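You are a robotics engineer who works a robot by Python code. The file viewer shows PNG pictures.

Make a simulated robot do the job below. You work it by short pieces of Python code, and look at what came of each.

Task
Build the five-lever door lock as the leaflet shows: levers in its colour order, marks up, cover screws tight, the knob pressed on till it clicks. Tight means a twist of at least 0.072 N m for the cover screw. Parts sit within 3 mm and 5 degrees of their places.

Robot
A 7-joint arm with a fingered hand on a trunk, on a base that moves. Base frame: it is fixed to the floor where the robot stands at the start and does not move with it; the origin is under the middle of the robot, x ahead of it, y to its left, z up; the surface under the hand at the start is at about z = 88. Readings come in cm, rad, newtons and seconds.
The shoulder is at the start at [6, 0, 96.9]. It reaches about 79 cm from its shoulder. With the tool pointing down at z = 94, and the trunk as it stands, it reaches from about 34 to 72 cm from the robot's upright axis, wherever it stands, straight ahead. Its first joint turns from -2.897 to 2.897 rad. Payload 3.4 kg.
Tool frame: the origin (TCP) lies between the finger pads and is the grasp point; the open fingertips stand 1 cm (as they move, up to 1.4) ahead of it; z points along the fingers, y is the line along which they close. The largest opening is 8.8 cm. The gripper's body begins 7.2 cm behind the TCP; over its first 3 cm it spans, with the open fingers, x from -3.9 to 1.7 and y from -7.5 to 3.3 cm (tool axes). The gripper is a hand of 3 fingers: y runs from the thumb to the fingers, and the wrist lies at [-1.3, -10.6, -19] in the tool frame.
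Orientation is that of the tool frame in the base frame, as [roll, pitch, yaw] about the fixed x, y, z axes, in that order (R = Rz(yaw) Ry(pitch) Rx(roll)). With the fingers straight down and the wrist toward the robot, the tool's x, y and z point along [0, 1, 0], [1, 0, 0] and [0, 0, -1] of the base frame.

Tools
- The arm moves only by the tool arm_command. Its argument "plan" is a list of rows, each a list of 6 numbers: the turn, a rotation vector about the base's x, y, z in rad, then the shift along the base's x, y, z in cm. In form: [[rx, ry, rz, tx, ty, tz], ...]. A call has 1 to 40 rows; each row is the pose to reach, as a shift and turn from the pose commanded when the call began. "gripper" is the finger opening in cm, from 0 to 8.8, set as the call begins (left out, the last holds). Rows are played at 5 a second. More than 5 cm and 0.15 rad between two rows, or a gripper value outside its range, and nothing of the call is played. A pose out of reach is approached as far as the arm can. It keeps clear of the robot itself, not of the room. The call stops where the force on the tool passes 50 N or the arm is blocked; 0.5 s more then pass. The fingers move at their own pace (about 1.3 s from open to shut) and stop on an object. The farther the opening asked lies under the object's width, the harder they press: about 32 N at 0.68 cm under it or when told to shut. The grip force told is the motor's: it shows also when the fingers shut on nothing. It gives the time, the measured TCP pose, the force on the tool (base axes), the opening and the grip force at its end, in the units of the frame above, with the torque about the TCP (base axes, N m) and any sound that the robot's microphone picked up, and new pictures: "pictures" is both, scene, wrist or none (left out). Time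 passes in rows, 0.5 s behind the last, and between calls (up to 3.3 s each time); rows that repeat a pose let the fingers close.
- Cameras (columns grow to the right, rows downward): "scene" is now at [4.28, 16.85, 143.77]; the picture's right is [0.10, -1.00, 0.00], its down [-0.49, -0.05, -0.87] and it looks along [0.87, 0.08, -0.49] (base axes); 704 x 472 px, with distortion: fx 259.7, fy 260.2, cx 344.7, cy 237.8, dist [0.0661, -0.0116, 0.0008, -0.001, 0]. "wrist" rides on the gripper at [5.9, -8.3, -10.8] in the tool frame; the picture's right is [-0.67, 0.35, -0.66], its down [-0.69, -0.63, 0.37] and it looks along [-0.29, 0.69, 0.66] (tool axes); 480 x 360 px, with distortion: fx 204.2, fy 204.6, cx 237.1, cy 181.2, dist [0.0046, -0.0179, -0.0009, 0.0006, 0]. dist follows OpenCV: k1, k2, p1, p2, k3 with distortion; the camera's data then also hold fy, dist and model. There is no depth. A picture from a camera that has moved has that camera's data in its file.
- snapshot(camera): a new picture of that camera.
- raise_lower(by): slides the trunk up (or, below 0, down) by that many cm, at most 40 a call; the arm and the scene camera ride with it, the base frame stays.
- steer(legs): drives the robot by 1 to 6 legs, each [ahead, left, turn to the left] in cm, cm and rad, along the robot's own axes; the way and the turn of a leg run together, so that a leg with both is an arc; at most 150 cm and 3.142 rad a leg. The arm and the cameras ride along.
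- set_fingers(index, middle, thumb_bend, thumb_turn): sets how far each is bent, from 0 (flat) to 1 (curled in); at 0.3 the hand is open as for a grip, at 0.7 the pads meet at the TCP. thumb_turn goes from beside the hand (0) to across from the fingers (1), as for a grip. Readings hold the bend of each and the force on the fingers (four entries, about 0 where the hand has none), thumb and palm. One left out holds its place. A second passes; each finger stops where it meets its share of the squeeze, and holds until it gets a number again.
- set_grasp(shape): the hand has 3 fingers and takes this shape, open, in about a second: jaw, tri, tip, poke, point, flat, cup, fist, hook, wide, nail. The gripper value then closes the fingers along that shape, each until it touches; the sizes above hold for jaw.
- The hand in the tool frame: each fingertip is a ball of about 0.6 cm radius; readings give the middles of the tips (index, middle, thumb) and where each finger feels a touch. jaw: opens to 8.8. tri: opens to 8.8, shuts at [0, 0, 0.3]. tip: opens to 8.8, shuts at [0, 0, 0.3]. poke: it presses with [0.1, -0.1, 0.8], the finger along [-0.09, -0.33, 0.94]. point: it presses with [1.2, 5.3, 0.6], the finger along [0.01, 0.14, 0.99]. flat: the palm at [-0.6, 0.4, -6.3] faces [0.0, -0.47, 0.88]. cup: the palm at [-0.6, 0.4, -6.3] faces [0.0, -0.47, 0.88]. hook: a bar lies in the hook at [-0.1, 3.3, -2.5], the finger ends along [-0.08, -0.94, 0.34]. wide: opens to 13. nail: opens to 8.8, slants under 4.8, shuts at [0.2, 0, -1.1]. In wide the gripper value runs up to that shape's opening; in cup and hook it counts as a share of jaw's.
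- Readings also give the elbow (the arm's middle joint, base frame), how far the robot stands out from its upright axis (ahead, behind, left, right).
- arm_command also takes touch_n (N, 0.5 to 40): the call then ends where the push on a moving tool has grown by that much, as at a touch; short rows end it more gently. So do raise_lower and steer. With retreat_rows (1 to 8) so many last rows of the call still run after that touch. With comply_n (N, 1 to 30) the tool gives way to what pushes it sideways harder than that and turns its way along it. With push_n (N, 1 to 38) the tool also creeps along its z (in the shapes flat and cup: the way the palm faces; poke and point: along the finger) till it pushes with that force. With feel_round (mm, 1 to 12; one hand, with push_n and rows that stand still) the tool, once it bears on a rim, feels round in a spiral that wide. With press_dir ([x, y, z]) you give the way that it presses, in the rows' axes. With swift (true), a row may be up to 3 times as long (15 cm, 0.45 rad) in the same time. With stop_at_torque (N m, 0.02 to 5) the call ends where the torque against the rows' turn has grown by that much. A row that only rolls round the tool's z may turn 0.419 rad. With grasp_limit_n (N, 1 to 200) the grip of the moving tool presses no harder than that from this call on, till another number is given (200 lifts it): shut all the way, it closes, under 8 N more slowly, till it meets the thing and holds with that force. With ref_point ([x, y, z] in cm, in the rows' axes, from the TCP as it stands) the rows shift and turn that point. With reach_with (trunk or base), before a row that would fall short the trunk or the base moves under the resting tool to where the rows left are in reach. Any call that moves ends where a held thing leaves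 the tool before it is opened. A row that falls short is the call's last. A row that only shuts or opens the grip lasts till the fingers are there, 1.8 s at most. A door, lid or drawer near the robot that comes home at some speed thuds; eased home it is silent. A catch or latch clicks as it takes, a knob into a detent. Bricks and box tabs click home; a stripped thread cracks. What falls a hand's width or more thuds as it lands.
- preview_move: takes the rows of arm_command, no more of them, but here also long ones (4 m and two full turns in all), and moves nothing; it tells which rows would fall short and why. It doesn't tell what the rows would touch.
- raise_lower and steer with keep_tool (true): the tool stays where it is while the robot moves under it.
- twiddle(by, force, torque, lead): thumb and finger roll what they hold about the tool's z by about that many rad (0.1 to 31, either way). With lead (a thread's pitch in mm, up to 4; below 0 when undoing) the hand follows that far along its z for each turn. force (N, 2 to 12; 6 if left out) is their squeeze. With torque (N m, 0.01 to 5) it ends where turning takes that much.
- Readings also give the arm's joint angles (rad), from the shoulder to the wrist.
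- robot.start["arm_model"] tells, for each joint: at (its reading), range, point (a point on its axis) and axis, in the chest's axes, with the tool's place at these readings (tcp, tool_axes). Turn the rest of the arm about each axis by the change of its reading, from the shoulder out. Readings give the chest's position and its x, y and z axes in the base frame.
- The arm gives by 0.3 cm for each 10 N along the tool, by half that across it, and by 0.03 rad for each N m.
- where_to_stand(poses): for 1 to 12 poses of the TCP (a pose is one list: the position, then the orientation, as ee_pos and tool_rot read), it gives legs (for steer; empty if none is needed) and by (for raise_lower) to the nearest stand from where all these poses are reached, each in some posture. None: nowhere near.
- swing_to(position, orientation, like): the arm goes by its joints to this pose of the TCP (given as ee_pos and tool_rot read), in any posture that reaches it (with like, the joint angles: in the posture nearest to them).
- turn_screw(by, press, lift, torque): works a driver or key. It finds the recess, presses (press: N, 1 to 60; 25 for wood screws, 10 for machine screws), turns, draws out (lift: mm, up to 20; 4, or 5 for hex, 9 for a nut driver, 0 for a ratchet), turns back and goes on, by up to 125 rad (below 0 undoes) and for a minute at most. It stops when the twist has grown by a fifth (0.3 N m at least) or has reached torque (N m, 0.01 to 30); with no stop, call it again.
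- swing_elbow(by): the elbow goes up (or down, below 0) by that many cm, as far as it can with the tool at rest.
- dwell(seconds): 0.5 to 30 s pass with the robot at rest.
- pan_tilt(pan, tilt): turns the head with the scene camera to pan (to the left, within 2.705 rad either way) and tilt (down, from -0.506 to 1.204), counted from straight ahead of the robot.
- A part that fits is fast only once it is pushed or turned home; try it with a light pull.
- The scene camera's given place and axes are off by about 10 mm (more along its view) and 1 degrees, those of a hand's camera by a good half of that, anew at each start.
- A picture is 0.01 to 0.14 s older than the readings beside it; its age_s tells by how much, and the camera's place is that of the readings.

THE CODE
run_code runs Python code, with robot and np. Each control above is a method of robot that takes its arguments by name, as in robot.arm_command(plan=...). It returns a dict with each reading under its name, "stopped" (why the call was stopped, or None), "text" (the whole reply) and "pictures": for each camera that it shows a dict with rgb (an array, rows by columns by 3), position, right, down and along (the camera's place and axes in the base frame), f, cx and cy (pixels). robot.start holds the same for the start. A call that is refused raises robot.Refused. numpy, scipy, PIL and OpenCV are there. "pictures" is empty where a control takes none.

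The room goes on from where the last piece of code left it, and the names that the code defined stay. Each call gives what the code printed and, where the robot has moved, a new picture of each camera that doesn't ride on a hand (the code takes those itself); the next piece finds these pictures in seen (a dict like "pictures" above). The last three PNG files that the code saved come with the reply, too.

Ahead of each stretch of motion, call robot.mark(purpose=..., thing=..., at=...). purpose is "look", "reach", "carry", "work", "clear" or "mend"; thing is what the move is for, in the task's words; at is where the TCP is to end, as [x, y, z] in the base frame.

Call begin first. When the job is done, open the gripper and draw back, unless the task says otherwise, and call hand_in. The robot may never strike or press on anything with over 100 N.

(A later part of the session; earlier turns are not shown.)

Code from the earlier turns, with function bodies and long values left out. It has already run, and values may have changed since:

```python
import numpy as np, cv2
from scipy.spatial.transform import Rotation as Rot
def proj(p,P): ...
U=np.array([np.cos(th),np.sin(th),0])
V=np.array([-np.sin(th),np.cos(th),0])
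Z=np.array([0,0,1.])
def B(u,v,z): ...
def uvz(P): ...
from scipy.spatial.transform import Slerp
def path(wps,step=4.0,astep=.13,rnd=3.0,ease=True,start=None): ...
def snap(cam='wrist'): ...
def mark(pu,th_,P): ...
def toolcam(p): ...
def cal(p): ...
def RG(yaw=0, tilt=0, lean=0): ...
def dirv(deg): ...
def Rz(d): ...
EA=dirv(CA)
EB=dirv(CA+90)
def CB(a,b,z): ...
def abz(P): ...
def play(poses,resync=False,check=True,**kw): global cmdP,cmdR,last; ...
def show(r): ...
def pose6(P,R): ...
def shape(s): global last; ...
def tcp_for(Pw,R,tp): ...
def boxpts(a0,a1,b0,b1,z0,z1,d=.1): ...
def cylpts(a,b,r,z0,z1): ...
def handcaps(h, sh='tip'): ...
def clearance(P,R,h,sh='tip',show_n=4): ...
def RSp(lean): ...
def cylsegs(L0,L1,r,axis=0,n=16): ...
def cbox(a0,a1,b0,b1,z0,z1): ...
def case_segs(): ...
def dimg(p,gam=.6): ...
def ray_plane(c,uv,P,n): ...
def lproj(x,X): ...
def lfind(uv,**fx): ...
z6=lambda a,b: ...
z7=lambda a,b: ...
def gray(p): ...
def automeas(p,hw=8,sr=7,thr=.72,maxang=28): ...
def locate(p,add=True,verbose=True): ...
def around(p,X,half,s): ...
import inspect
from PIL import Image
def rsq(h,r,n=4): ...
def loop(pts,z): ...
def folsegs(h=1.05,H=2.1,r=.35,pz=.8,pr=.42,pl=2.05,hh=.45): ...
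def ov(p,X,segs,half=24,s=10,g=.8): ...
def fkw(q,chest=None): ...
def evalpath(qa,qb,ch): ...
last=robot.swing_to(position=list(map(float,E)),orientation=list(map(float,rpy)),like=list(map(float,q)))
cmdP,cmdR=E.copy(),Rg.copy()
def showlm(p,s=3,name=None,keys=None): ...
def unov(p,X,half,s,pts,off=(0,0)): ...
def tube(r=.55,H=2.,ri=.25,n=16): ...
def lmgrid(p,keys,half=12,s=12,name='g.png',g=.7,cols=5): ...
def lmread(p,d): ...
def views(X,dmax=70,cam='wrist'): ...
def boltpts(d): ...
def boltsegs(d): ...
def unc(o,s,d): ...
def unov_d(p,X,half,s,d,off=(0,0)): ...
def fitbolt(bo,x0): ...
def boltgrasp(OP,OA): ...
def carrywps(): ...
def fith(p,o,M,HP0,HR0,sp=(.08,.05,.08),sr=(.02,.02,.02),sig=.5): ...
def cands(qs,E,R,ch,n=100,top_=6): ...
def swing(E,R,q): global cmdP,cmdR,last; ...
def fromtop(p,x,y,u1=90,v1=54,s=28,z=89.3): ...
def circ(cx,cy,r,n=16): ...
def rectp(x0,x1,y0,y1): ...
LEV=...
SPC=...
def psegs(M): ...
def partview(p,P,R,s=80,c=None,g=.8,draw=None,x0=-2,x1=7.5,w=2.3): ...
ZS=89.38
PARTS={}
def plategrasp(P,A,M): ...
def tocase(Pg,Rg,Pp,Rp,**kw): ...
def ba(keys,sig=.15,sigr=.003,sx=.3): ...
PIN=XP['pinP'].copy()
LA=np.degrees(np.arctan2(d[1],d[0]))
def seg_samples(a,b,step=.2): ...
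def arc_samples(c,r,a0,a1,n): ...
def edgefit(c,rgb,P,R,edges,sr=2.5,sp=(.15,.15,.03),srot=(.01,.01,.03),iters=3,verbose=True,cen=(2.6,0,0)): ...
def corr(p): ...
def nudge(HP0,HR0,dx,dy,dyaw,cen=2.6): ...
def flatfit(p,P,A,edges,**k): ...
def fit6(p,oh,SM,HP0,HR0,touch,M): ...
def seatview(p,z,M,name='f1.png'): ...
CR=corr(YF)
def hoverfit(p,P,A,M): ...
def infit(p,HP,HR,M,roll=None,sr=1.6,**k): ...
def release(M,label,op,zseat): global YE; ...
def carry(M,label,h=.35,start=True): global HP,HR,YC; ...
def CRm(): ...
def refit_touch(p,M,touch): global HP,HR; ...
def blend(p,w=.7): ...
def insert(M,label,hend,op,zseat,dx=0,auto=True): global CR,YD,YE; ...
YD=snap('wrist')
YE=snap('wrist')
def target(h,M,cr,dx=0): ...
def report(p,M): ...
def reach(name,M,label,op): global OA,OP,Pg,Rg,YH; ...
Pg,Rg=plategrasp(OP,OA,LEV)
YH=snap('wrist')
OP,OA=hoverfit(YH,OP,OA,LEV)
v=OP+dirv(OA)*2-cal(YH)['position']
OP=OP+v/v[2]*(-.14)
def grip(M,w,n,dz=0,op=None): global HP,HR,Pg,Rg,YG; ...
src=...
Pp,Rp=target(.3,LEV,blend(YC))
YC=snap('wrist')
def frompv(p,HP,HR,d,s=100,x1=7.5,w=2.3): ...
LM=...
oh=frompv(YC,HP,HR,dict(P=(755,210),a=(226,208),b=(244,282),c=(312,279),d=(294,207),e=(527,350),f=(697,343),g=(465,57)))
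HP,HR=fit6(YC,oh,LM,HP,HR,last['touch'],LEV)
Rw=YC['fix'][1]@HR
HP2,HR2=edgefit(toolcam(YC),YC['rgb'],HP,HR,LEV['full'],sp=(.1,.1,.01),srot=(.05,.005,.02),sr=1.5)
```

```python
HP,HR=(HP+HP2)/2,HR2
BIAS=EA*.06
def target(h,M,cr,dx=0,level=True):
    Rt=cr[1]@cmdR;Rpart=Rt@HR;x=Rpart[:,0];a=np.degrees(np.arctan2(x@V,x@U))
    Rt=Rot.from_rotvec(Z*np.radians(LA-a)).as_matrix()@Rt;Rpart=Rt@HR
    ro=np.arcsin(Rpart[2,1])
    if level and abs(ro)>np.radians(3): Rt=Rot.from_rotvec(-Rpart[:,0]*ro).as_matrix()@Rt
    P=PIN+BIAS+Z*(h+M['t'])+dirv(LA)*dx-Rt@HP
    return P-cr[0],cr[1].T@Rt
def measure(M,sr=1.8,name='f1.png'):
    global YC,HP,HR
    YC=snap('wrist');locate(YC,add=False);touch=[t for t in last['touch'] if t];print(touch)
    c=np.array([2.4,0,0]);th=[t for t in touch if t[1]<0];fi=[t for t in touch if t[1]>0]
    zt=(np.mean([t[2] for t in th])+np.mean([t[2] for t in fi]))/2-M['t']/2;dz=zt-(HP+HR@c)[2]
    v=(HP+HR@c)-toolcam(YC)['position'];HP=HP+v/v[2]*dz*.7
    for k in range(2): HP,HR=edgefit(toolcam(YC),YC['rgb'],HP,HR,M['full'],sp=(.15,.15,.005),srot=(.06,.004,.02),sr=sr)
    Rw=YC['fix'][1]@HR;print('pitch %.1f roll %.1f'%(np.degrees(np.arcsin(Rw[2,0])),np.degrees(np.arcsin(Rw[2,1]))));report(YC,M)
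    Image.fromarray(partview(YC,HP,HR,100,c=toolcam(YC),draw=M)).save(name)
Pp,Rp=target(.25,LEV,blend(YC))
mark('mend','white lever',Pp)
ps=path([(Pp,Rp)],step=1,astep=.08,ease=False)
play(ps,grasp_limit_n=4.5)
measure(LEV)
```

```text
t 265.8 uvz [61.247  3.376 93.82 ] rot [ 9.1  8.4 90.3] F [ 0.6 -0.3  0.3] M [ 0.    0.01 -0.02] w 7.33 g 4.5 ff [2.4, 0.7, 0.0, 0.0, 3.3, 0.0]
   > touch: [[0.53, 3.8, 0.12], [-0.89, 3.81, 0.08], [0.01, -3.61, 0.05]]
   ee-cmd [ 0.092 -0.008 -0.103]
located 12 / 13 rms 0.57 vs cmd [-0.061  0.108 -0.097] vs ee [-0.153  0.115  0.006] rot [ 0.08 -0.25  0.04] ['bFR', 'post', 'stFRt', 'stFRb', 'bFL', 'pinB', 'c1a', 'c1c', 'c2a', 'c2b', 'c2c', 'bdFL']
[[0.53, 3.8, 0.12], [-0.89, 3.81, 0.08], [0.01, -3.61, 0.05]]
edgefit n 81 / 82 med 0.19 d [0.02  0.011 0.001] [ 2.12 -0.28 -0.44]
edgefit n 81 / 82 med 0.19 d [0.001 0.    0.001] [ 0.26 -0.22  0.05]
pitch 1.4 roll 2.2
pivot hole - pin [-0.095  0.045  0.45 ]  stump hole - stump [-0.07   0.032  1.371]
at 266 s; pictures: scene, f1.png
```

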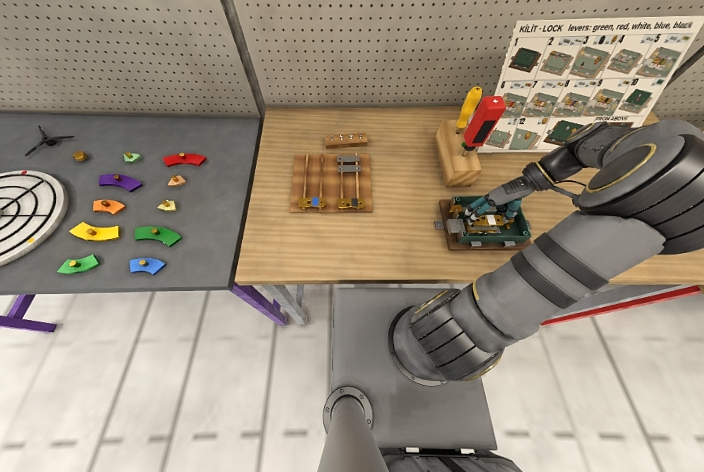

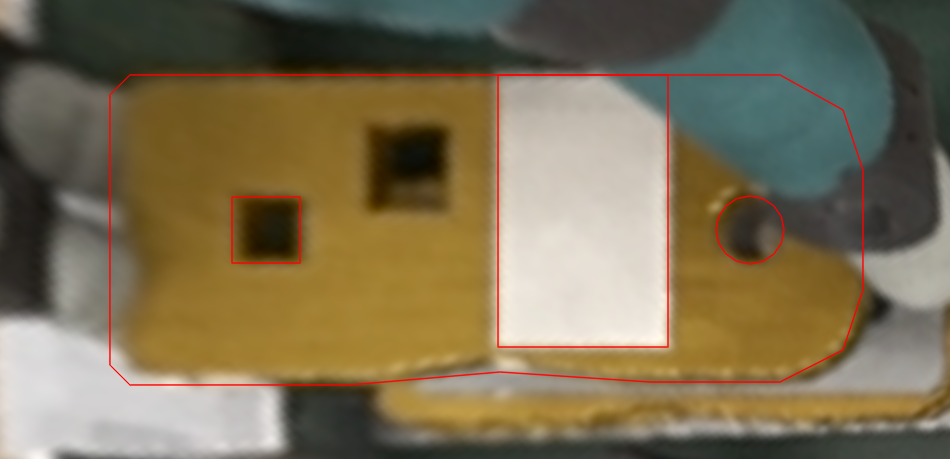

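```python
def insert(M,label,hend,op,zseat,dx=0,auto=True,w=.85):
    global YD,YE,CR
    cr=blend(YC,w)
    hs=[.15,0,-.22,-.47,-.7,-.9]+list(np.arange(-1.1,hend+.08,-.22))+[hend]
    ps=[target(h,M,cr,dx,level=False) for h in hs]
    mark('carry',label,ps[-1][0])
    r=play(ps,touch_n=2.5)
    YD=snap('wrist');locate(YD,add=False);report(YD,M);CR=corr(YD)
    h2=edgefit(toolcam(YD),YD['rgb'],HP,HR,M['full'],sp=(.15,.15,.005),srot=(.06,.004,.02),sr=2);c=np.array([M['D'],0,0]);sh=max(np.linalg.norm(h2[0]-HP),np.linalg.norm(h2[0]+h2[1]@c-HP-HR@c));print('shift in hand',round(sh,2))
    Image.fromarray(partview(YD,HP,HR,100,c=toolcam(YD),draw=M)).save('f0.png')
    ok=all(t is not None and -.2<t[2]<.55 for t in last.get('touch',[None]))
    if auto and ok and not r['stopped'] and sh<.17: release(M,label,op,zseat)
BIAS=EA*.03
insert(LEV,'white lever',-1.3,8.2,91.42,dx=-.03,w=1)
BIAS=EA*.06
```

```text
t 267.8 uvz [61.234  3.246 92.45 ] rot [ 9.   8.6 90.7] F [-0.6  0.8 -0.2] M [ 0.    0.   -0.02] w 7.25 g 4.8 ff [3.5, 0.5, 0.0, 0.0, 3.3, 0.1]
   > touch: [[0.41, 3.82, 0.01], [-0.95, 3.78, -0.14], [0.05, -3.59, -0.03]]
   ee-cmd [ 0.027 -0.063 -0.023]
located 11 / 13 rms 0.65 vs cmd [-0.059  0.157  0.021] vs ee [-0.086  0.22   0.044] rot [ 0.13 -0.22  0.26] ['bFR', 'post', 'stFRb', 'bFL', 'pinB', 'c1a', 'c1c', 'c2a', 'c2b', 'c2c', 'bdFL']
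pivot hole - pin [ 0.013  0.019 -0.884]  stump hole - stump [-0.006  0.006  0.041]
edgefit n 82 / 82 med 0.1 d [0.012 0.014 0.001] [-5.27 -0.17  0.19]
shift in hand 0.03
t 269.4 uvz [61.27   3.108 92.5  ] rot [ 8.9  8.5 90.6] F [-0.2 -4.2  1.7] M [ 0.07 -0.02 -0.08] w 7.89 g 0.0 ff [0.1, 3.8, 0.0, 0.0, 0.0, 0.0]
   > mean force: [0.34, -1.33, 0.64]
   > touch: [-, [-1.14, 4.77, 0.66], -]
   ee-cmd [ 0.063 -0.202  0.027]
located 11 / 12 rms 0.62 vs cmd [-0.085 -0.051  0.063] vs ee [-0.148  0.151  0.037] rot [ 0.03 -0.35  0.06] ['bFR', 'post', 'stFRb', 'bFL', 'pinB', 'c1a', 'c1c', 'c2a', 'c2b', 'c2c', 'bdFL']
at 270 s; pictures: scene, f0.png, f1.png
```

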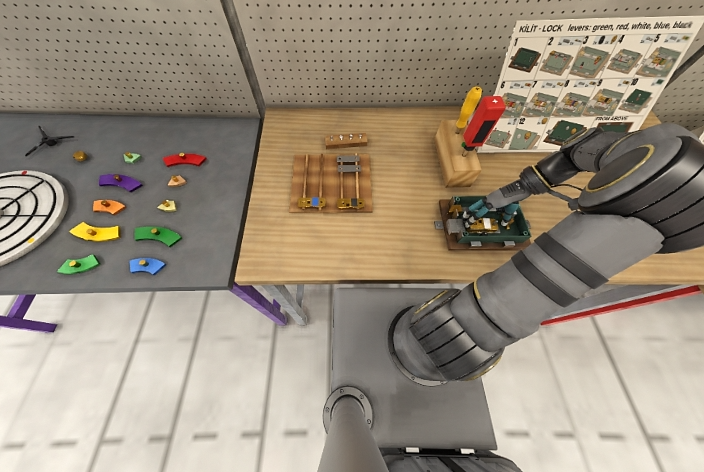

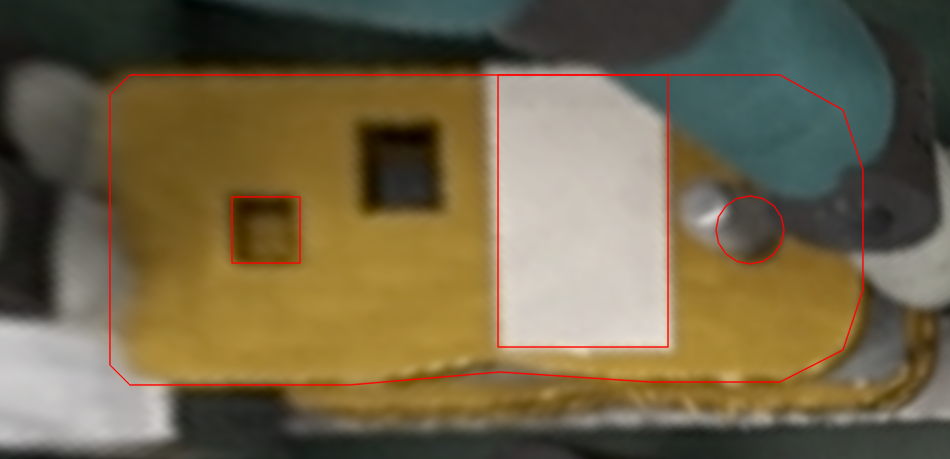

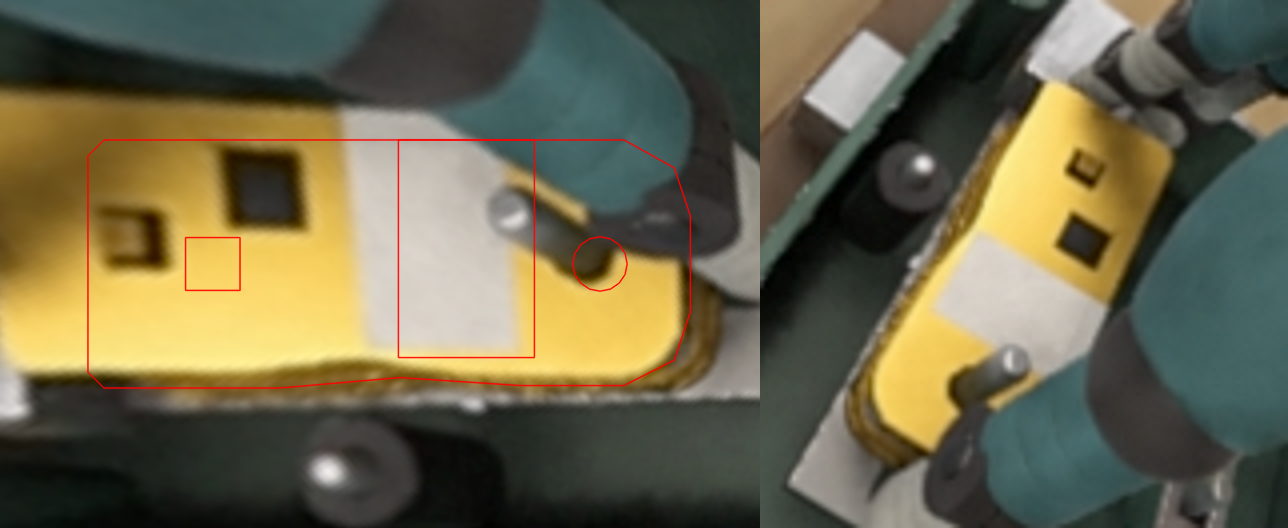

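```python
P0=cmdP.copy();R0=cmdR.copy();cr=CRm()
print([abz(YE['fix'][0]+YE['fix'][1]@np.array(t)) for t in last['fingertips']])
R1=RG(LA,0,0.5);Rm=Slerp([0,1],Rot.from_matrix([R0,R1]))(.5).as_matrix()
mid=np.array([-.21,4.65,.3])
Pt=CB(-1.98,5.1,93.75)-R1@mid-cr[0]
mark('mend','white lever',Pt-Z*.8)
play([(P0+Z*.35+EB*.05,R0),(P0+Z*.75+EB*.25,R0),(P0+Z*1.4+EB*.25,R0),(np.r_[((P0+Pt)/2)[:2],Pt[2]+.15],Rm),(Pt,R1)])
YF=snap('wrist');locate(YF,add=False);seatview(YF,91.42,LEV)
print([abz(YF['fix'][0]+YF['fix'][1]@np.array(t)) for t in last['fingertips']])
```

```text
[array([-2.391,  6.182, 92.407]), array([-0.917,  5.956, 91.968]), array([-1.885, -2.946, 92.187])]
t 271.3 uvz [60.992  1.989 93.78 ] rot [ 0.3 -0.1 90.6] F [ 0.9 -0.2 -1.1] M [-0.02 -0.01 -0.01] w 8.15 g 0.1 ff [0.0, 0.1, 0.0, 0.0, 0.1, 0.1]
   ee-cmd [ 0.144  0.008 -0.199]
located 11 / 12 rms 0.56 vs cmd [ 0.063  0.161 -0.073] vs ee [-0.081  0.153  0.127] rot [-0.3   0.21 -0.21] ['bFR', 'bdFR', 'bFL', 'pinB', 'c1a', 'c1b', 'c1c', 'c2a', 'c2b', 'c2c', 'bdFL']
[array([-2.61 ,  5.172, 93.656]), array([-1.201,  5.114, 93.55 ]), array([-2.095, -4.271, 93.619])]
at 272 s; pictures: scene, f1.png
```

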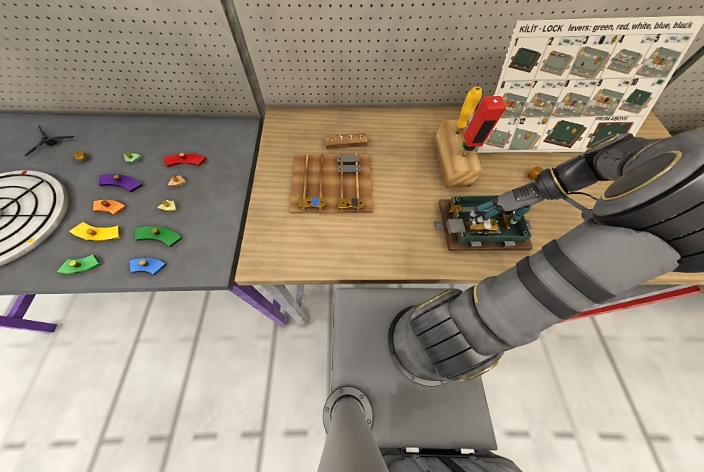

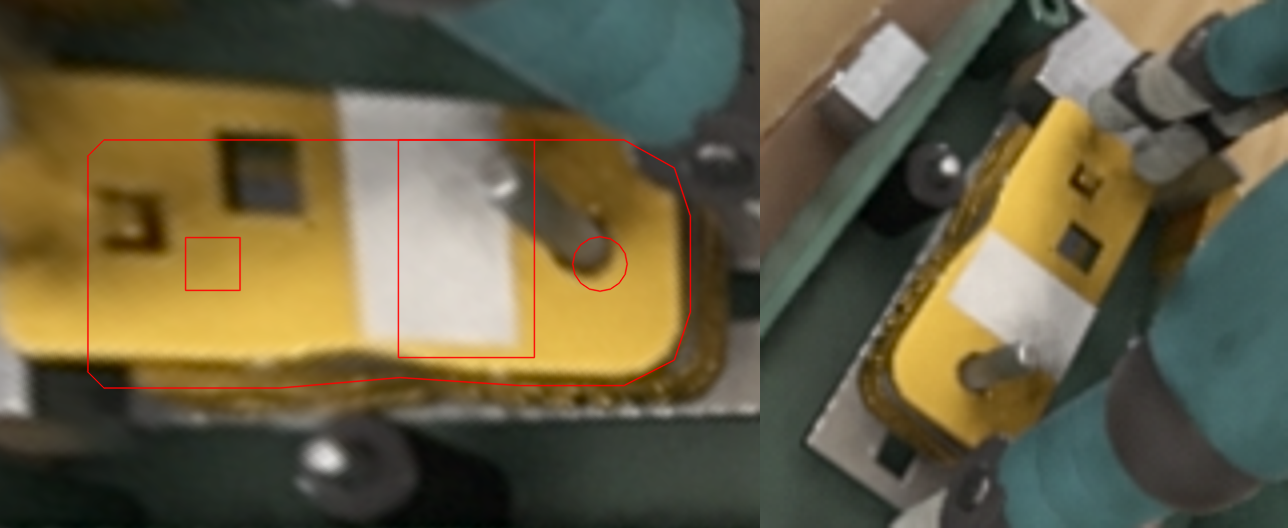

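```python
P0=cmdP.copy()
mark('mend','white lever',P0-Z*.9)
r=play([(P0-Z*d,R1) for d in (.2,.4,.6,.8,.95)],touch_n=2.5)
print(P0[2]-cmdP[2],last.get('touch'))
YF=snap('wrist');locate(YF,add=False)
seatview(YF,91.42,LEV)
```

```text
t 273.1 uvz [60.924  2.062 92.93 ] rot [ 0.4  0.  90.6] F [-0.1 -0.1  0.9] M [0.01 0.02 0.02] w 8.15 g 0.1 ff [0.1, 0.0, 0.0, 0.1, 0.0, 0.0]
   ee-cmd [ 0.076  0.081 -0.099]
0.9500000000000028 None
located 11 / 13 rms 0.70 vs cmd [-0.04   0.167 -0.03 ] vs ee [-0.115  0.086  0.069] rot [-0.16  0.3  -0.13] ['bFR', 'bFL', 'pinB', 'c1a', 'c1b', 'c1c', 'c2a', 'c2b', 'c2c', 'bdFL', 'caseFR']
at 273 s; pictures: scene, f1.png
```

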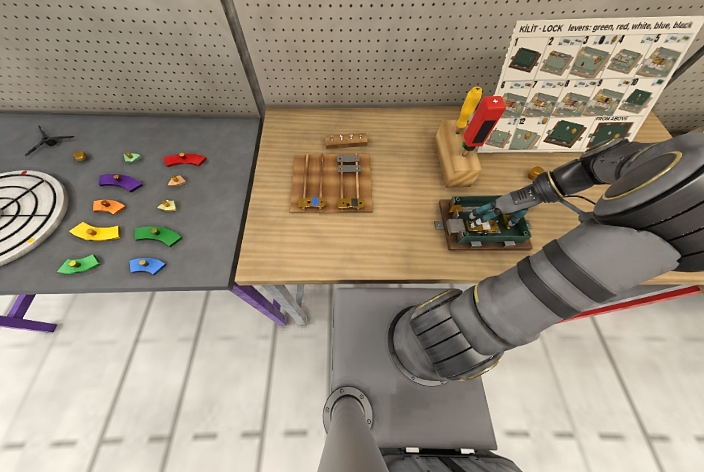

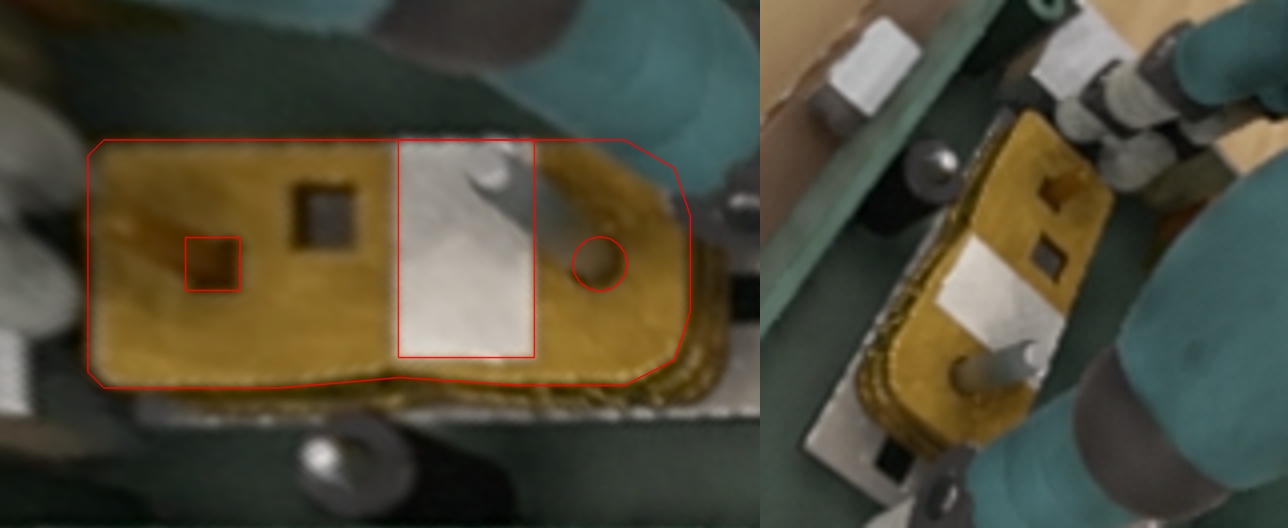

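```python
reach('s3',SPC,'spacer',8.15)
print(uvz(OP),OA,uvz(YH['ee']-YH['cmd'][0]))
```

```text
t 276.8 uvz [81.411 36.823 90.7  ] rot [ 0.1 -0.4 91.1] F [0.7 0.5 0.3] M [ 0.02 -0.    0.01] w 8.15 g 0.1 ff [0.0, 0.0, 0.0, 0.1, 0.0, 0.0]
   ee-cmd [ 0.176  0.047 -0.16 ]
edgefit n 77 / 77 med 0.19 d [-0.038  0.066  0.136] [ 0.   -0.03 -0.19]
[[0.53, 4.71, 0.27], [-0.88, 4.66, 0.37], [-0.04, -4.73, 0.27]] [0.257, 0.871, 0.534, 1.318, 0.302, 0.986, -1.651]
[81.302 34.3   89.515] 90.76058838002108 [ 0.176  0.047 -0.16 ]
at 277 s; pictures: scene, fh.png
```

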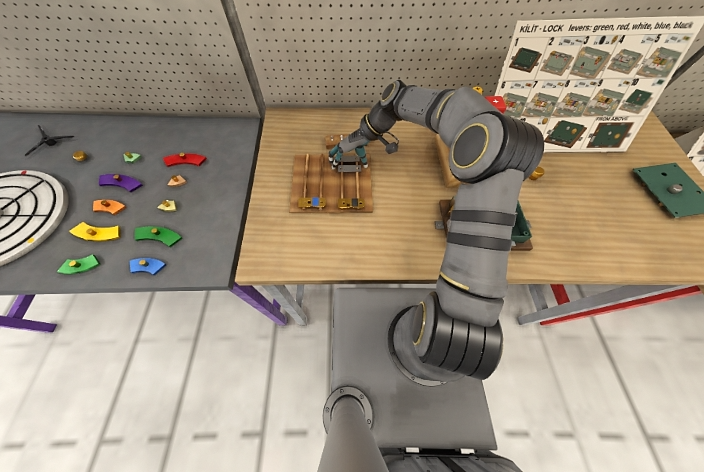

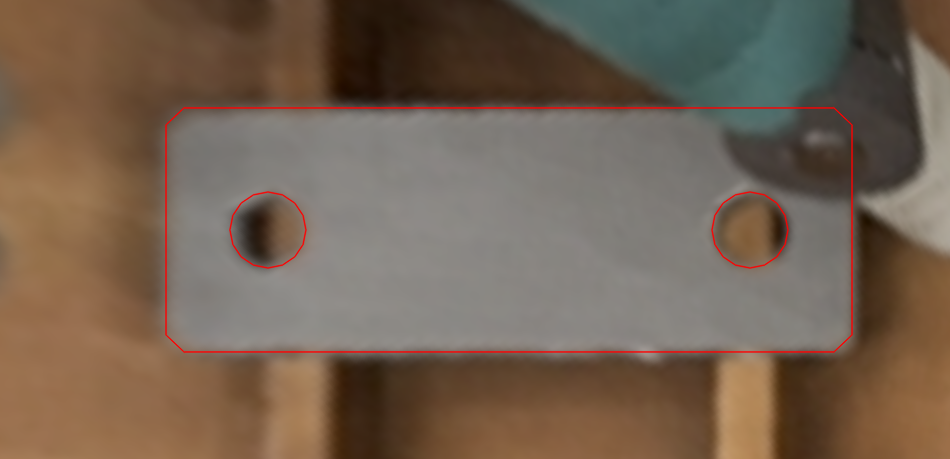

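```python
def grip(M,w,n,dz=0,zn=None):
    global Pg,Rg,HP,HR,YG,OP,OA
    if zn: 
        v=OP+dirv(OA)*2.4-cal(YH)['position'];OP=OP+v/v[2]*(zn-OP[2])*.5
    Pg,Rg=plategrasp(OP,OA,M);Pg=Pg+Z*dz
    play([(Pg+Z*d,Rg) for d in (.65,.18,0)])
    p=snap('wrist');p['fix']=p['cmd'];OP,OA2=hoverfit(p,OP,OA,M)
    e=(plategrasp(OP,OA,M)[0]+Z*dz-Pg)[2];e2=-(p['ee'][2]-cmdP[2])+(zn-(Pg[2]-dz-.25+M['t']/2));print('height error by picture %.2f, by reading %.2f'%(e,e2));e=.65*e+.35*e2
    if abs(e)>.07: Pg=Pg+Z*e;play([(Pg,Rg)]*5,gripper=w,grasp_limit_n=n)
    else: play([(Pg,Rg)],gripper=w,grasp_limit_n=n)
    YG=snap('wrist');YG['fix']=YG['cmd']
    HR=Rg.T@Rz(OA2);HP=Rg.T@(OP-Pg)
    HP,HR=edgefit(toolcam(YG),YG['rgb'],HP,HR,M['full'],sp=(.15,.15,.005),srot=(.03,.003,.02),sr=2.4);print(HP,last['fingertips'],last.get('touch'))
    Image.fromarray(partview(YG,HP,HR,100,c=toolcam(YG),draw=M)).save('f0.png')
    return all(t is not None and -.05<t[2]<.46 for t in last.get('touch',[None]))
def carry(M,label,h=.45):
    Pp,Rp=target(h,M,CRm(),level=False)
    mark('carry',label,Pp-Z*1.6)
    ps=path([(Pg+Z*4.5,Rg),(B(66,22,98),Rp),(np.r_[Pp[:2],96.6]+V*.6,Rp),(Pp+Z*.3,Rp)],step=4.8,rnd=4)+[(Pp+Z*.08,Rp),(Pp,Rp)]
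    play(ps);measure(M)
ok=grip(SPC,5.9,4,dz=.07,zn=ZS);print(ok)
if ok and abs(HP[2]-.2)<.2: carry(SPC,'spacer')
```

```text
t 277.8 uvz [81.231 36.722 89.59 ] rot [ 0.2 -0.4 90.6] F [0.8 0.1 0.4] M [ 0.    0.01 -0.01] w 8.15 g 0.1 ff [0.0, 0.0, 0.0, 0.0, 0.0, 0.0]
   ee-cmd [ 0.029 -0.062 -0.108]
edgefit n 77 / 77 med 0.18 d [-0.018 -0.011  0.063] [ 0.   -0.    0.55]
height error by picture 0.06, by reading 0.04
t 279.0 uvz [81.233 36.732 89.59 ] rot [ 0.1 -0.5 90.6] F [ 0.8 -0.   0.1] M [ 0.    0.01 -0.01] w 6.32 g 3.9 ff [2.6, 1.4, 0.0, 0.0, 3.9, 0.0]
   > mean force: [0.04, 0.02, -0.2]
   > touch: [[0.52, 3.38, 0.28], [-0.83, 3.32, 0.27], [-0.03, -3.44, 0.19]]
   ee-cmd [ 0.031 -0.052 -0.108]
edgefit n 77 / 77 med 0.19 d [-0.089 -0.004 -0.001] [0.41 0.11 0.49]
[-0.163 -2.545  0.16 ] [[0.56, 3.75, 0.34], [-0.93, 3.78, 0.36], [-0.06, -3.92, 0.17]] [[0.52, 3.38, 0.28], [-0.83, 3.32, 0.27], [-0.03, -3.44, 0.19]]
True
t 282.6 uvz [61.037  3.281 94.23 ] rot [ 0.2 -0.6 89.7] F [-0.3  0.1 -1.1] M [ 0.01 -0.    0.01] w 6.43 g 3.6 ff [2.2, 1.5, 0.0, 0.0, 3.8, 0.1]
   > touch: [[0.46, 3.29, 0.29], [-1.01, 3.28, 0.37], [0.15, -3.5, 0.26]]
   ee-cmd [0.011 0.012 0.071]
located 11 / 11 rms 0.44 vs cmd [-0.069  0.074  0.028] vs ee [-0.08   0.062 -0.044] rot [ 0.07 -0.21 -0.05] ['bFR', 'post', 'bFL', 'pinB', 'c1a', 'c1b', 'c1c', 'c2a', 'c2b', 'c2c', 'bdFL']
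[[0.46, 3.29, 0.29], [-1.01, 3.28, 0.37], [0.15, -3.5, 0.26]]
edgefit n 76 / 77 med 0.19 d [-0.003 -0.012  0.001] [ 1.89 -0.37 -0.88]
edgefit n 76 / 77 med 0.2 d [-0.012  0.001  0.001] [ 0.06 -0.28  0.13]
pitch 0.6 roll 2.1
pivot hole - pin [-0.046 -0.069  0.534]  stump hole - stump [ 0.014 -0.101  1.386]
at 283 s; pictures: scene, f0.png, f1.png
```

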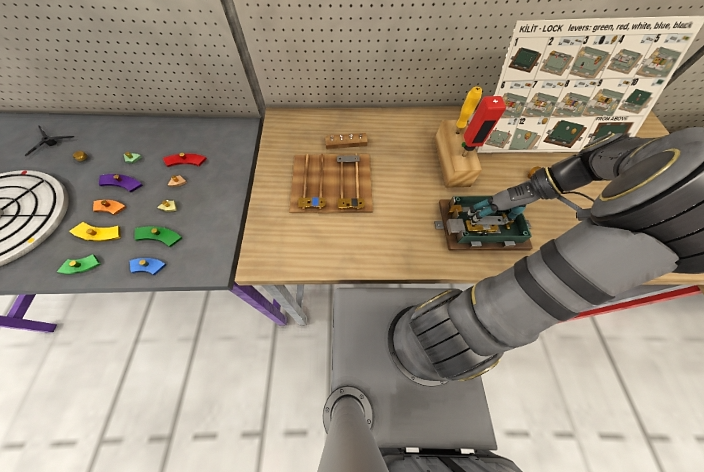

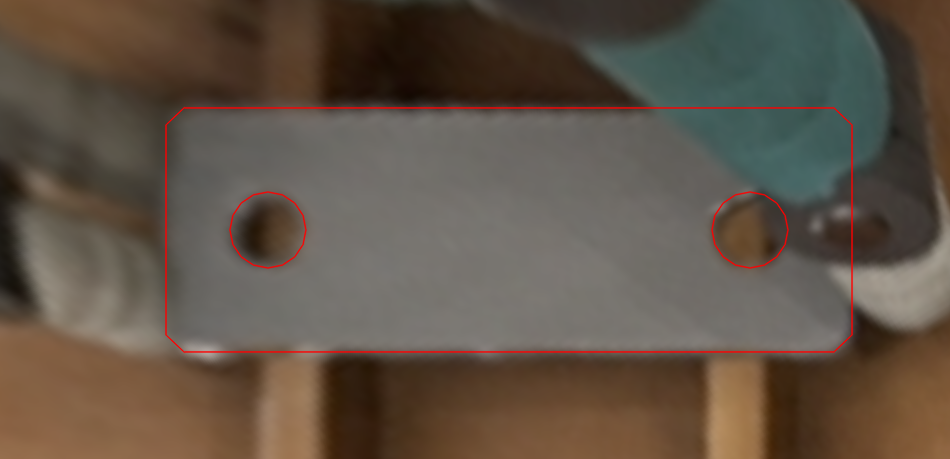

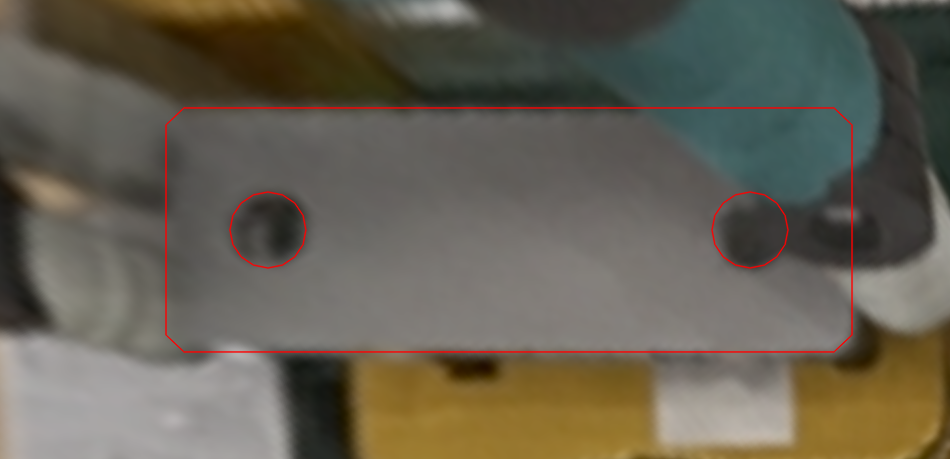

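```python
insert(SPC,'spacer',-1.3,7.3,91.6,dx=.02,w=.7)
```

```text
t 284.8 uvz [61.145  3.374 92.46 ] rot [ 0.4 -0.7 90.2] F [-0.7  0.3  0.7] M [ 0.01 -0.02  0.03] w 6.4 g 4.1 ff [2.5, 1.5, 0.1, 0.0, 3.9, 0.1]
   > touch: [[0.52, 3.31, 0.36], [-0.91, 3.3, 0.25], [0.0, -3.47, 0.25]]
   ee-cmd [ 0.118  0.04  -0.004]
located 12 / 12 rms 0.57 vs cmd [-0.037  0.165  0.034] vs ee [-0.155  0.125  0.038] rot [ 0.24 -0.17 -0.13] ['bFR', 'post', 'stFRt', 'bFL', 'pinB', 'c1a', 'c1b', 'c1c', 'c2a', 'c2b', 'c2c', 'bdFL']
pivot hole - pin [ 0.018  0.089 -1.162]  stump hole - stump [ 0.024  0.057 -0.296]
edgefit n 75 / 77 med 0.17 d [ 0.007 -0.017 -0.   ] [-2.09  0.14  1.08]
shift in hand 0.07
t 285.8 uvz [61.115  3.379 92.44 ] rot [ 0.4 -0.7 90.2] F [ 0.4 -0.4  0.4] M [ 0.    0.02 -0.04] w 7.21 g 0.0 ff [0.0, 0.0, 0.1, 0.0, 0.0, 0.0]
   > mean force: [0.08, -0.04, -0.07]
   ee-cmd [ 0.088  0.045 -0.024]
located 12 / 12 rms 0.54 vs cmd [-0.062  0.17   0.009] vs ee [-0.15   0.125  0.033] rot [ 0.22 -0.21 -0.15] ['bFR', 'post', 'stFRt', 'bFL', 'pinB', 'c1a', 'c1b', 'c1c', 'c2a', 'c2b', 'c2c', 'bdFL']
at 286 s; pictures: scene, f0.png, f1.png
```

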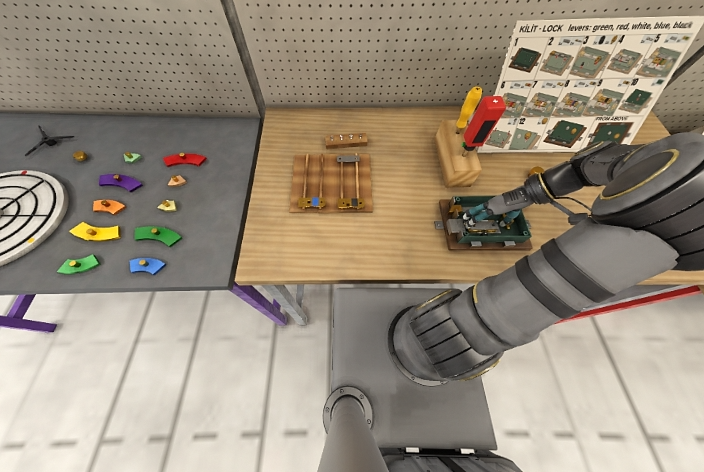

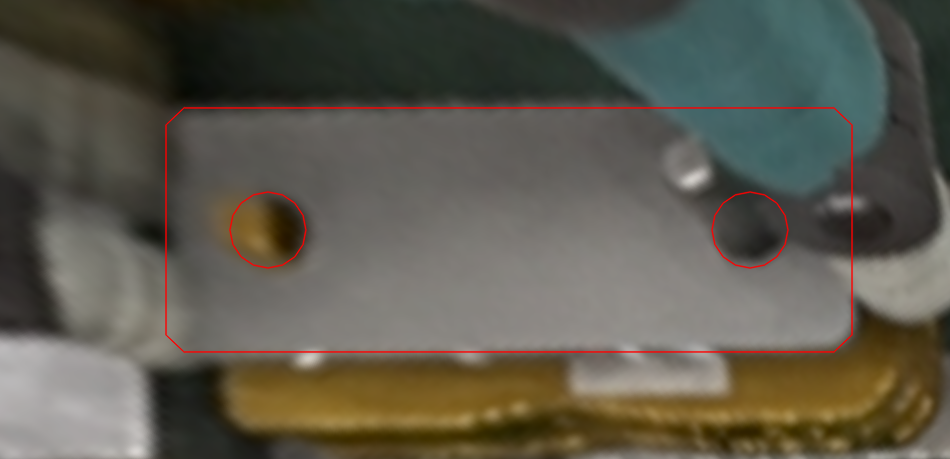

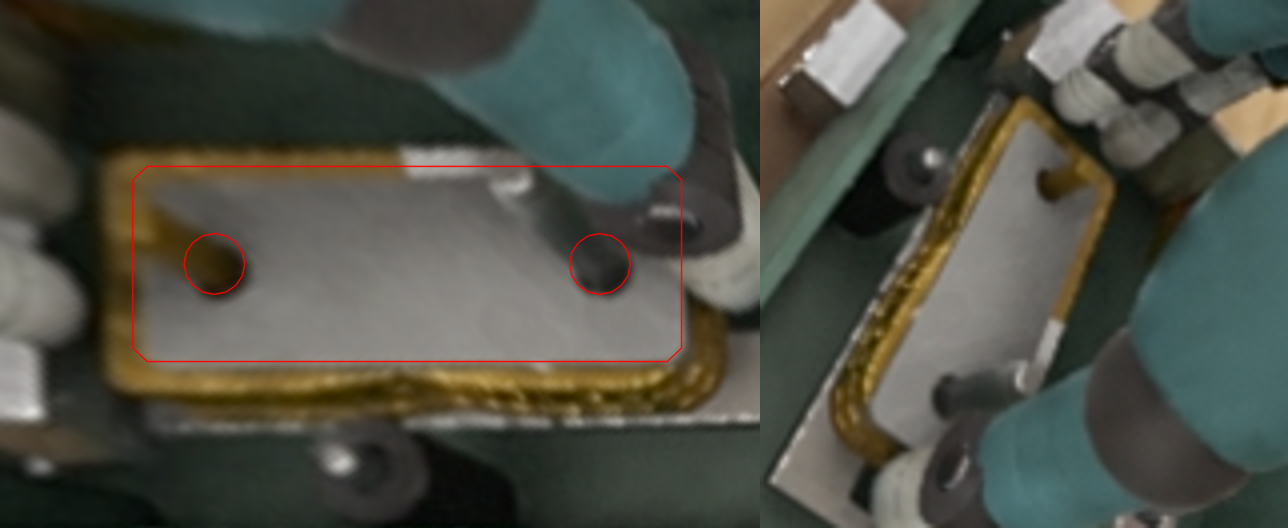

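```python
def reach(name,M,label,op=None,hh=1.5):
    global Pg,Rg,OP,OA,YH
    OP,OA=PARTS[name];Pg,Rg=plategrasp(OP,OA,M)
    mark('reach',label,Pg)
    P0=cmdP.copy()
    ps=[(P0+Z*.7,cmdR)]+path([(np.r_[P0[:2],96.3]+V*.3,cmdR),(B(66,20,98),Rg),(Pg+Z*5-V*1,Rg),(Pg+Z*hh,Rg)],step=4.8,rnd=4,start=(P0+Z*.7,cmdR))
    play(ps,**(dict(gripper=op) if op else {}))
    YH=snap('wrist');YH['fix']=YH['cmd']
    OP,OA=hoverfit(YH,OP,OA,M)
    Image.fromarray(partview(YH,OP,Rz(OA),100,draw=M)).save('fh.png');print(last['fingertips'],last['joint angles'])
src=inspect.getsource(grip).replace("def grip(M,w,n,dz=0,zn=None):","def grip(M,w,n,dz=0,zn=None,op=None):").replace("play([(Pg+Z*d,Rg) for d in (.65,.18,0)])","play([(Pg+Z*d,Rg) for d in ((1.3,1.0,.55,.15,0) if op else (.65,.18,0))],**(dict(gripper=op) if op else {}))")
exec(src)
reach('blue',LEV,'blue lever')
d=np.linalg.norm(OP-PARTS['blue'][0]);print(d)
if d<.35:
    ok=grip(LEV,6.6,5,dz=.05,zn=89.55,op=8.6);print(ok)
    if ok and abs(HP[2]-.13)<.2: carry(LEV,'blue lever')
```

```text
t 289.2 uvz [69.103 47.411 91.05 ] rot [ 0.  -0.5 90.8] F [0.2 0.4 0.5] M [ 0.02 -0.03 -0.03] w 7.2 g 0.1 ff [0.0, 0.0, 0.1, 0.1, 0.0, 0.0]
   ee-cmd [ 0.095  0.275 -0.12 ]
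edgefit n 82 / 82 med 0.17 d [-0.292  0.042  0.195] [ 0.   -0.02  0.24]
[[0.55, 4.23, 0.44], [-0.98, 4.16, 0.29], [0.01, -4.22, 0.16]] [0.211, 0.592, 0.71, 1.854, 0.415, 0.609, -1.534]
0.35195480795929357
at 289 s; pictures: scene, fh.png
```

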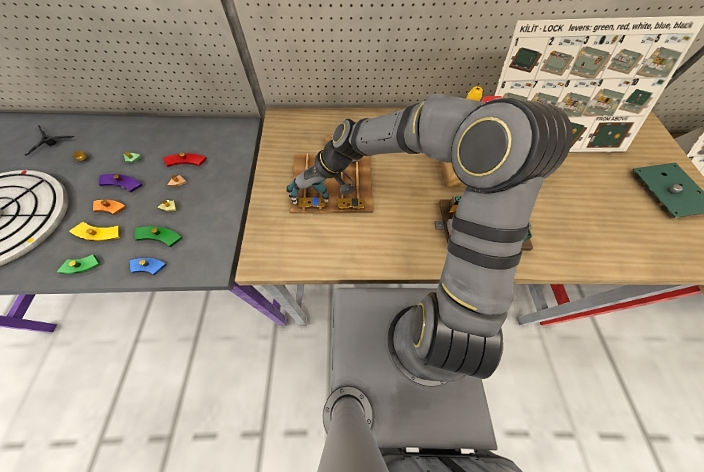

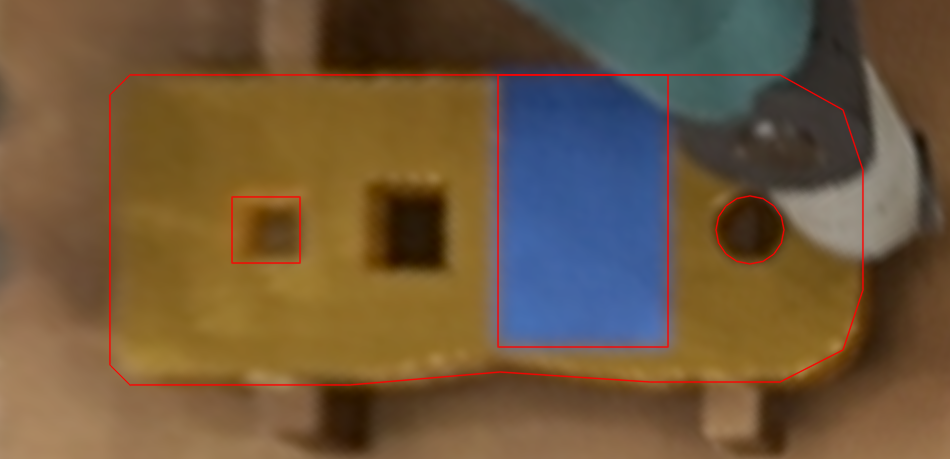

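```python
OP=OP+V*.06
ok=grip(LEV,6.6,5,dz=.05,zn=89.55,op=8.6);print(ok)
if ok and abs(HP[2]-.13)<.2: carry(LEV,'blue lever')
```

```text
t 290.8 uvz [68.976 47.098 89.76 ] rot [ 0.1 -0.4 91.4] F [-1.  -0.1 -0.5] M [-0.04 -0.02  0.02] w 7.95 g 0.0 ff [0.1, 0.0, 0.0, 0.1, 0.0, 0.0]
   ee-cmd [-0.044  0.124 -0.047]
edgefit n 81 / 82 med 0.12 d [-0.018 -0.043 -0.053] [ 0.02  0.02 -0.19]
height error by picture -0.05, by reading -0.06
t 293.9 uvz [68.953 47.021 89.85 ] rot [ 0.1 -0.4 91.3] F [ 0.3 -0.2 -0.4] M [ 0.02 -0.02  0.  ] w 7.47 g 4.7 ff [1.6, 2.4, 0.0, 0.1, 4.0, 0.0]
   > mean force: [0.01, 0.27, 0.08]
   > touch: [[0.49, 3.84, 0.34], [-0.94, 3.86, 0.28], [-0.05, -3.68, 0.17]]
   ee-cmd [-0.068  0.047  0.043]
edgefit n 78 / 82 med 0.14 d [0.09  0.02  0.001] [-0.86 -0.05  0.21]
[-0.124 -2.603  0.181] [[0.51, 4.25, 0.4], [-0.93, 4.25, 0.32], [-0.01, -4.14, 0.34]] [[0.49, 3.84, 0.34], [-0.94, 3.86, 0.28], [-0.05, -3.68, 0.17]]
True
t 298.1 uvz [60.959  3.244 94.22 ] rot [ 0.2 -0.3 90.7] F [-0.2  0.3 -1.3] M [ 0.02 -0.01  0.01] w 7.22 g 4.9 ff [1.4, 2.4, 0.1, 0.0, 4.0, 0.0]
   > touch: [[0.54, 3.79, 0.4], [-0.84, 3.83, 0.37], [0.01, -3.6, 0.28]]
   ee-cmd [-0.059 -0.08  -0.12 ]
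located 12 / 12 rms 0.36 vs cmd [ 0.015  0.082 -0.042] vs ee [0.074 0.162 0.078] rot [-0.11 -0.15 -0.12] ['bFR', 'post', 'stFRt', 'bFL', 'pinB', 'c1a', 'c1b', 'c1c', 'c2a', 'c2b', 'c2c', 'bdFL']
[[0.54, 3.79, 0.4], [-0.84, 3.83, 0.37], [0.01, -3.6, 0.28]]
edgefit n 81 / 82 med 0.11 d [ 0.006 -0.077 -0.001] [-2.49  0.37  0.05]
edgefit n 81 / 82 med 0.1 d [-0.002 -0.001 -0.001] [-0.19  0.27 -0.08]
pitch -0.7 roll -3.7
pivot hole - pin [ 0.113 -0.075  0.727]  stump hole - stump [ 0.12  -0.086  1.47 ]
at 298 s; pictures: scene, f0.png, f1.png
```

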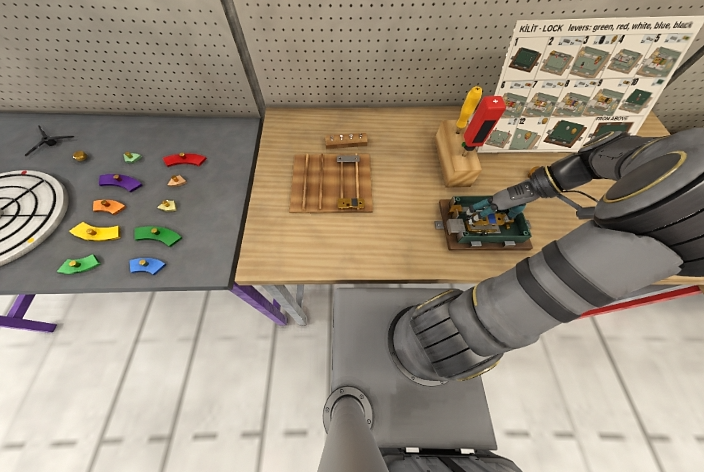

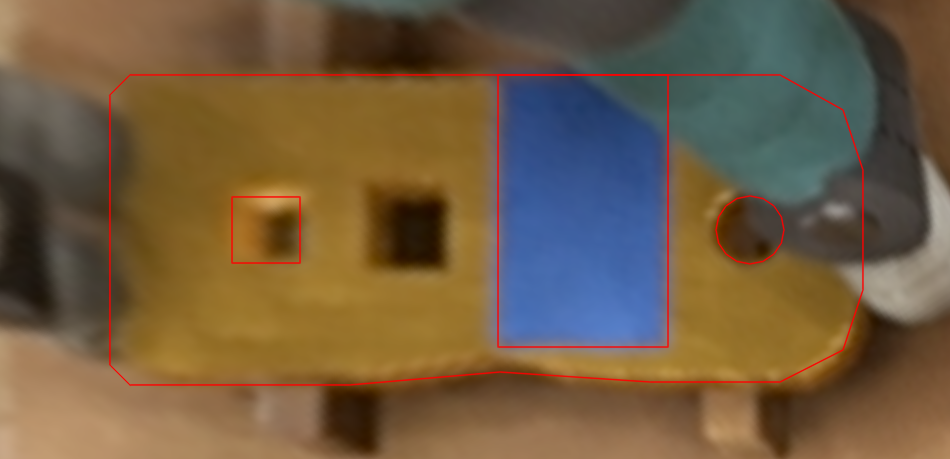

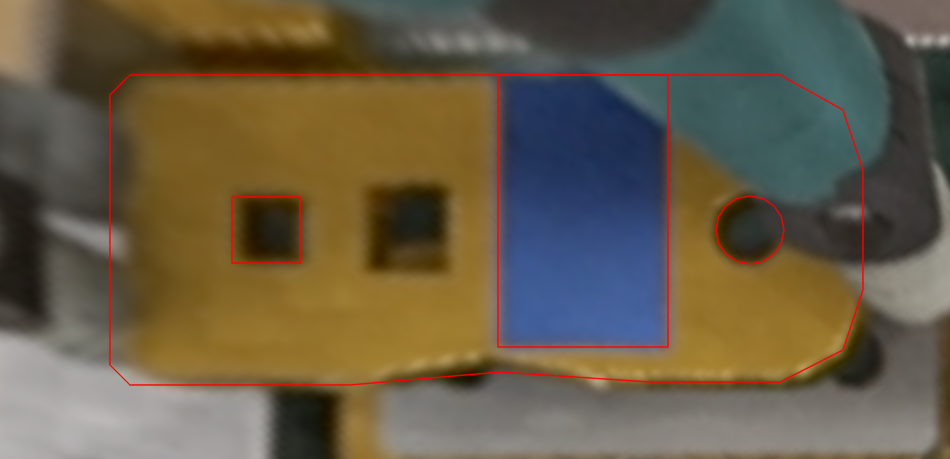

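```python
insert(LEV,'blue lever',-1.3,8.1,91.87,dx=0,w=.7)
```

```text
t 300.0 uvz [60.791  3.385 92.67 ] rot [ 0.2 -0.3 90.7] F [ 0.1 -0.2 -0.4] M [0.02 0.06 0.03] w 7.38 g 5.1 ff [1.4, 2.5, 0.0, 0.0, 3.9, 0.0]
   > touch: [[0.5, 3.81, 0.38], [-0.87, 3.81, 0.27], [-0.04, -3.66, 0.15]]
   ee-cmd [-0.123  0.009  0.079]
located 11 / 12 rms 0.39 vs cmd [-0.079  0.118  0.033] vs ee [ 0.044  0.109 -0.046] rot [-0.07 -0.12 -0.11] ['bFR', 'post', 'stFRt', 'bFL', 'c1a', 'c1b', 'c1c', 'c2a', 'c2b', 'c2c', 'bdFL']
pivot hole - pin [-0.08   0.017 -0.948]  stump hole - stump [-0.081  0.006 -0.203]
edgefit n 82 / 82 med 0.1 d [-0.013  0.004 -0.001] [-1.12  0.17 -0.28]
shift in hand 0.02
t 301.3 uvz [60.79   3.375 92.67 ] rot [ 0.2 -0.3 90.7] F [-0.1  0.7  1. ] M [-0.02 -0.02 -0.01] w 8.07 g 0.1 ff [0.0, 0.0, 0.1, 0.1, 0.0, 0.0]
   > mean force: [0.27, 0.24, -0.15]
   ee-cmd [-0.124 -0.001  0.079]
located 11 / 12 rms 0.43 vs cmd [-0.08   0.106  0.048] vs ee [ 0.044  0.107 -0.031] rot [-0.1  -0.18 -0.17] ['bFR', 'post', 'stFRt', 'bFL', 'c1a', 'c1b', 'c1c', 'c2a', 'c2b', 'c2c', 'bdFL']
at 301 s; pictures: scene, f0.png, f1.png
```

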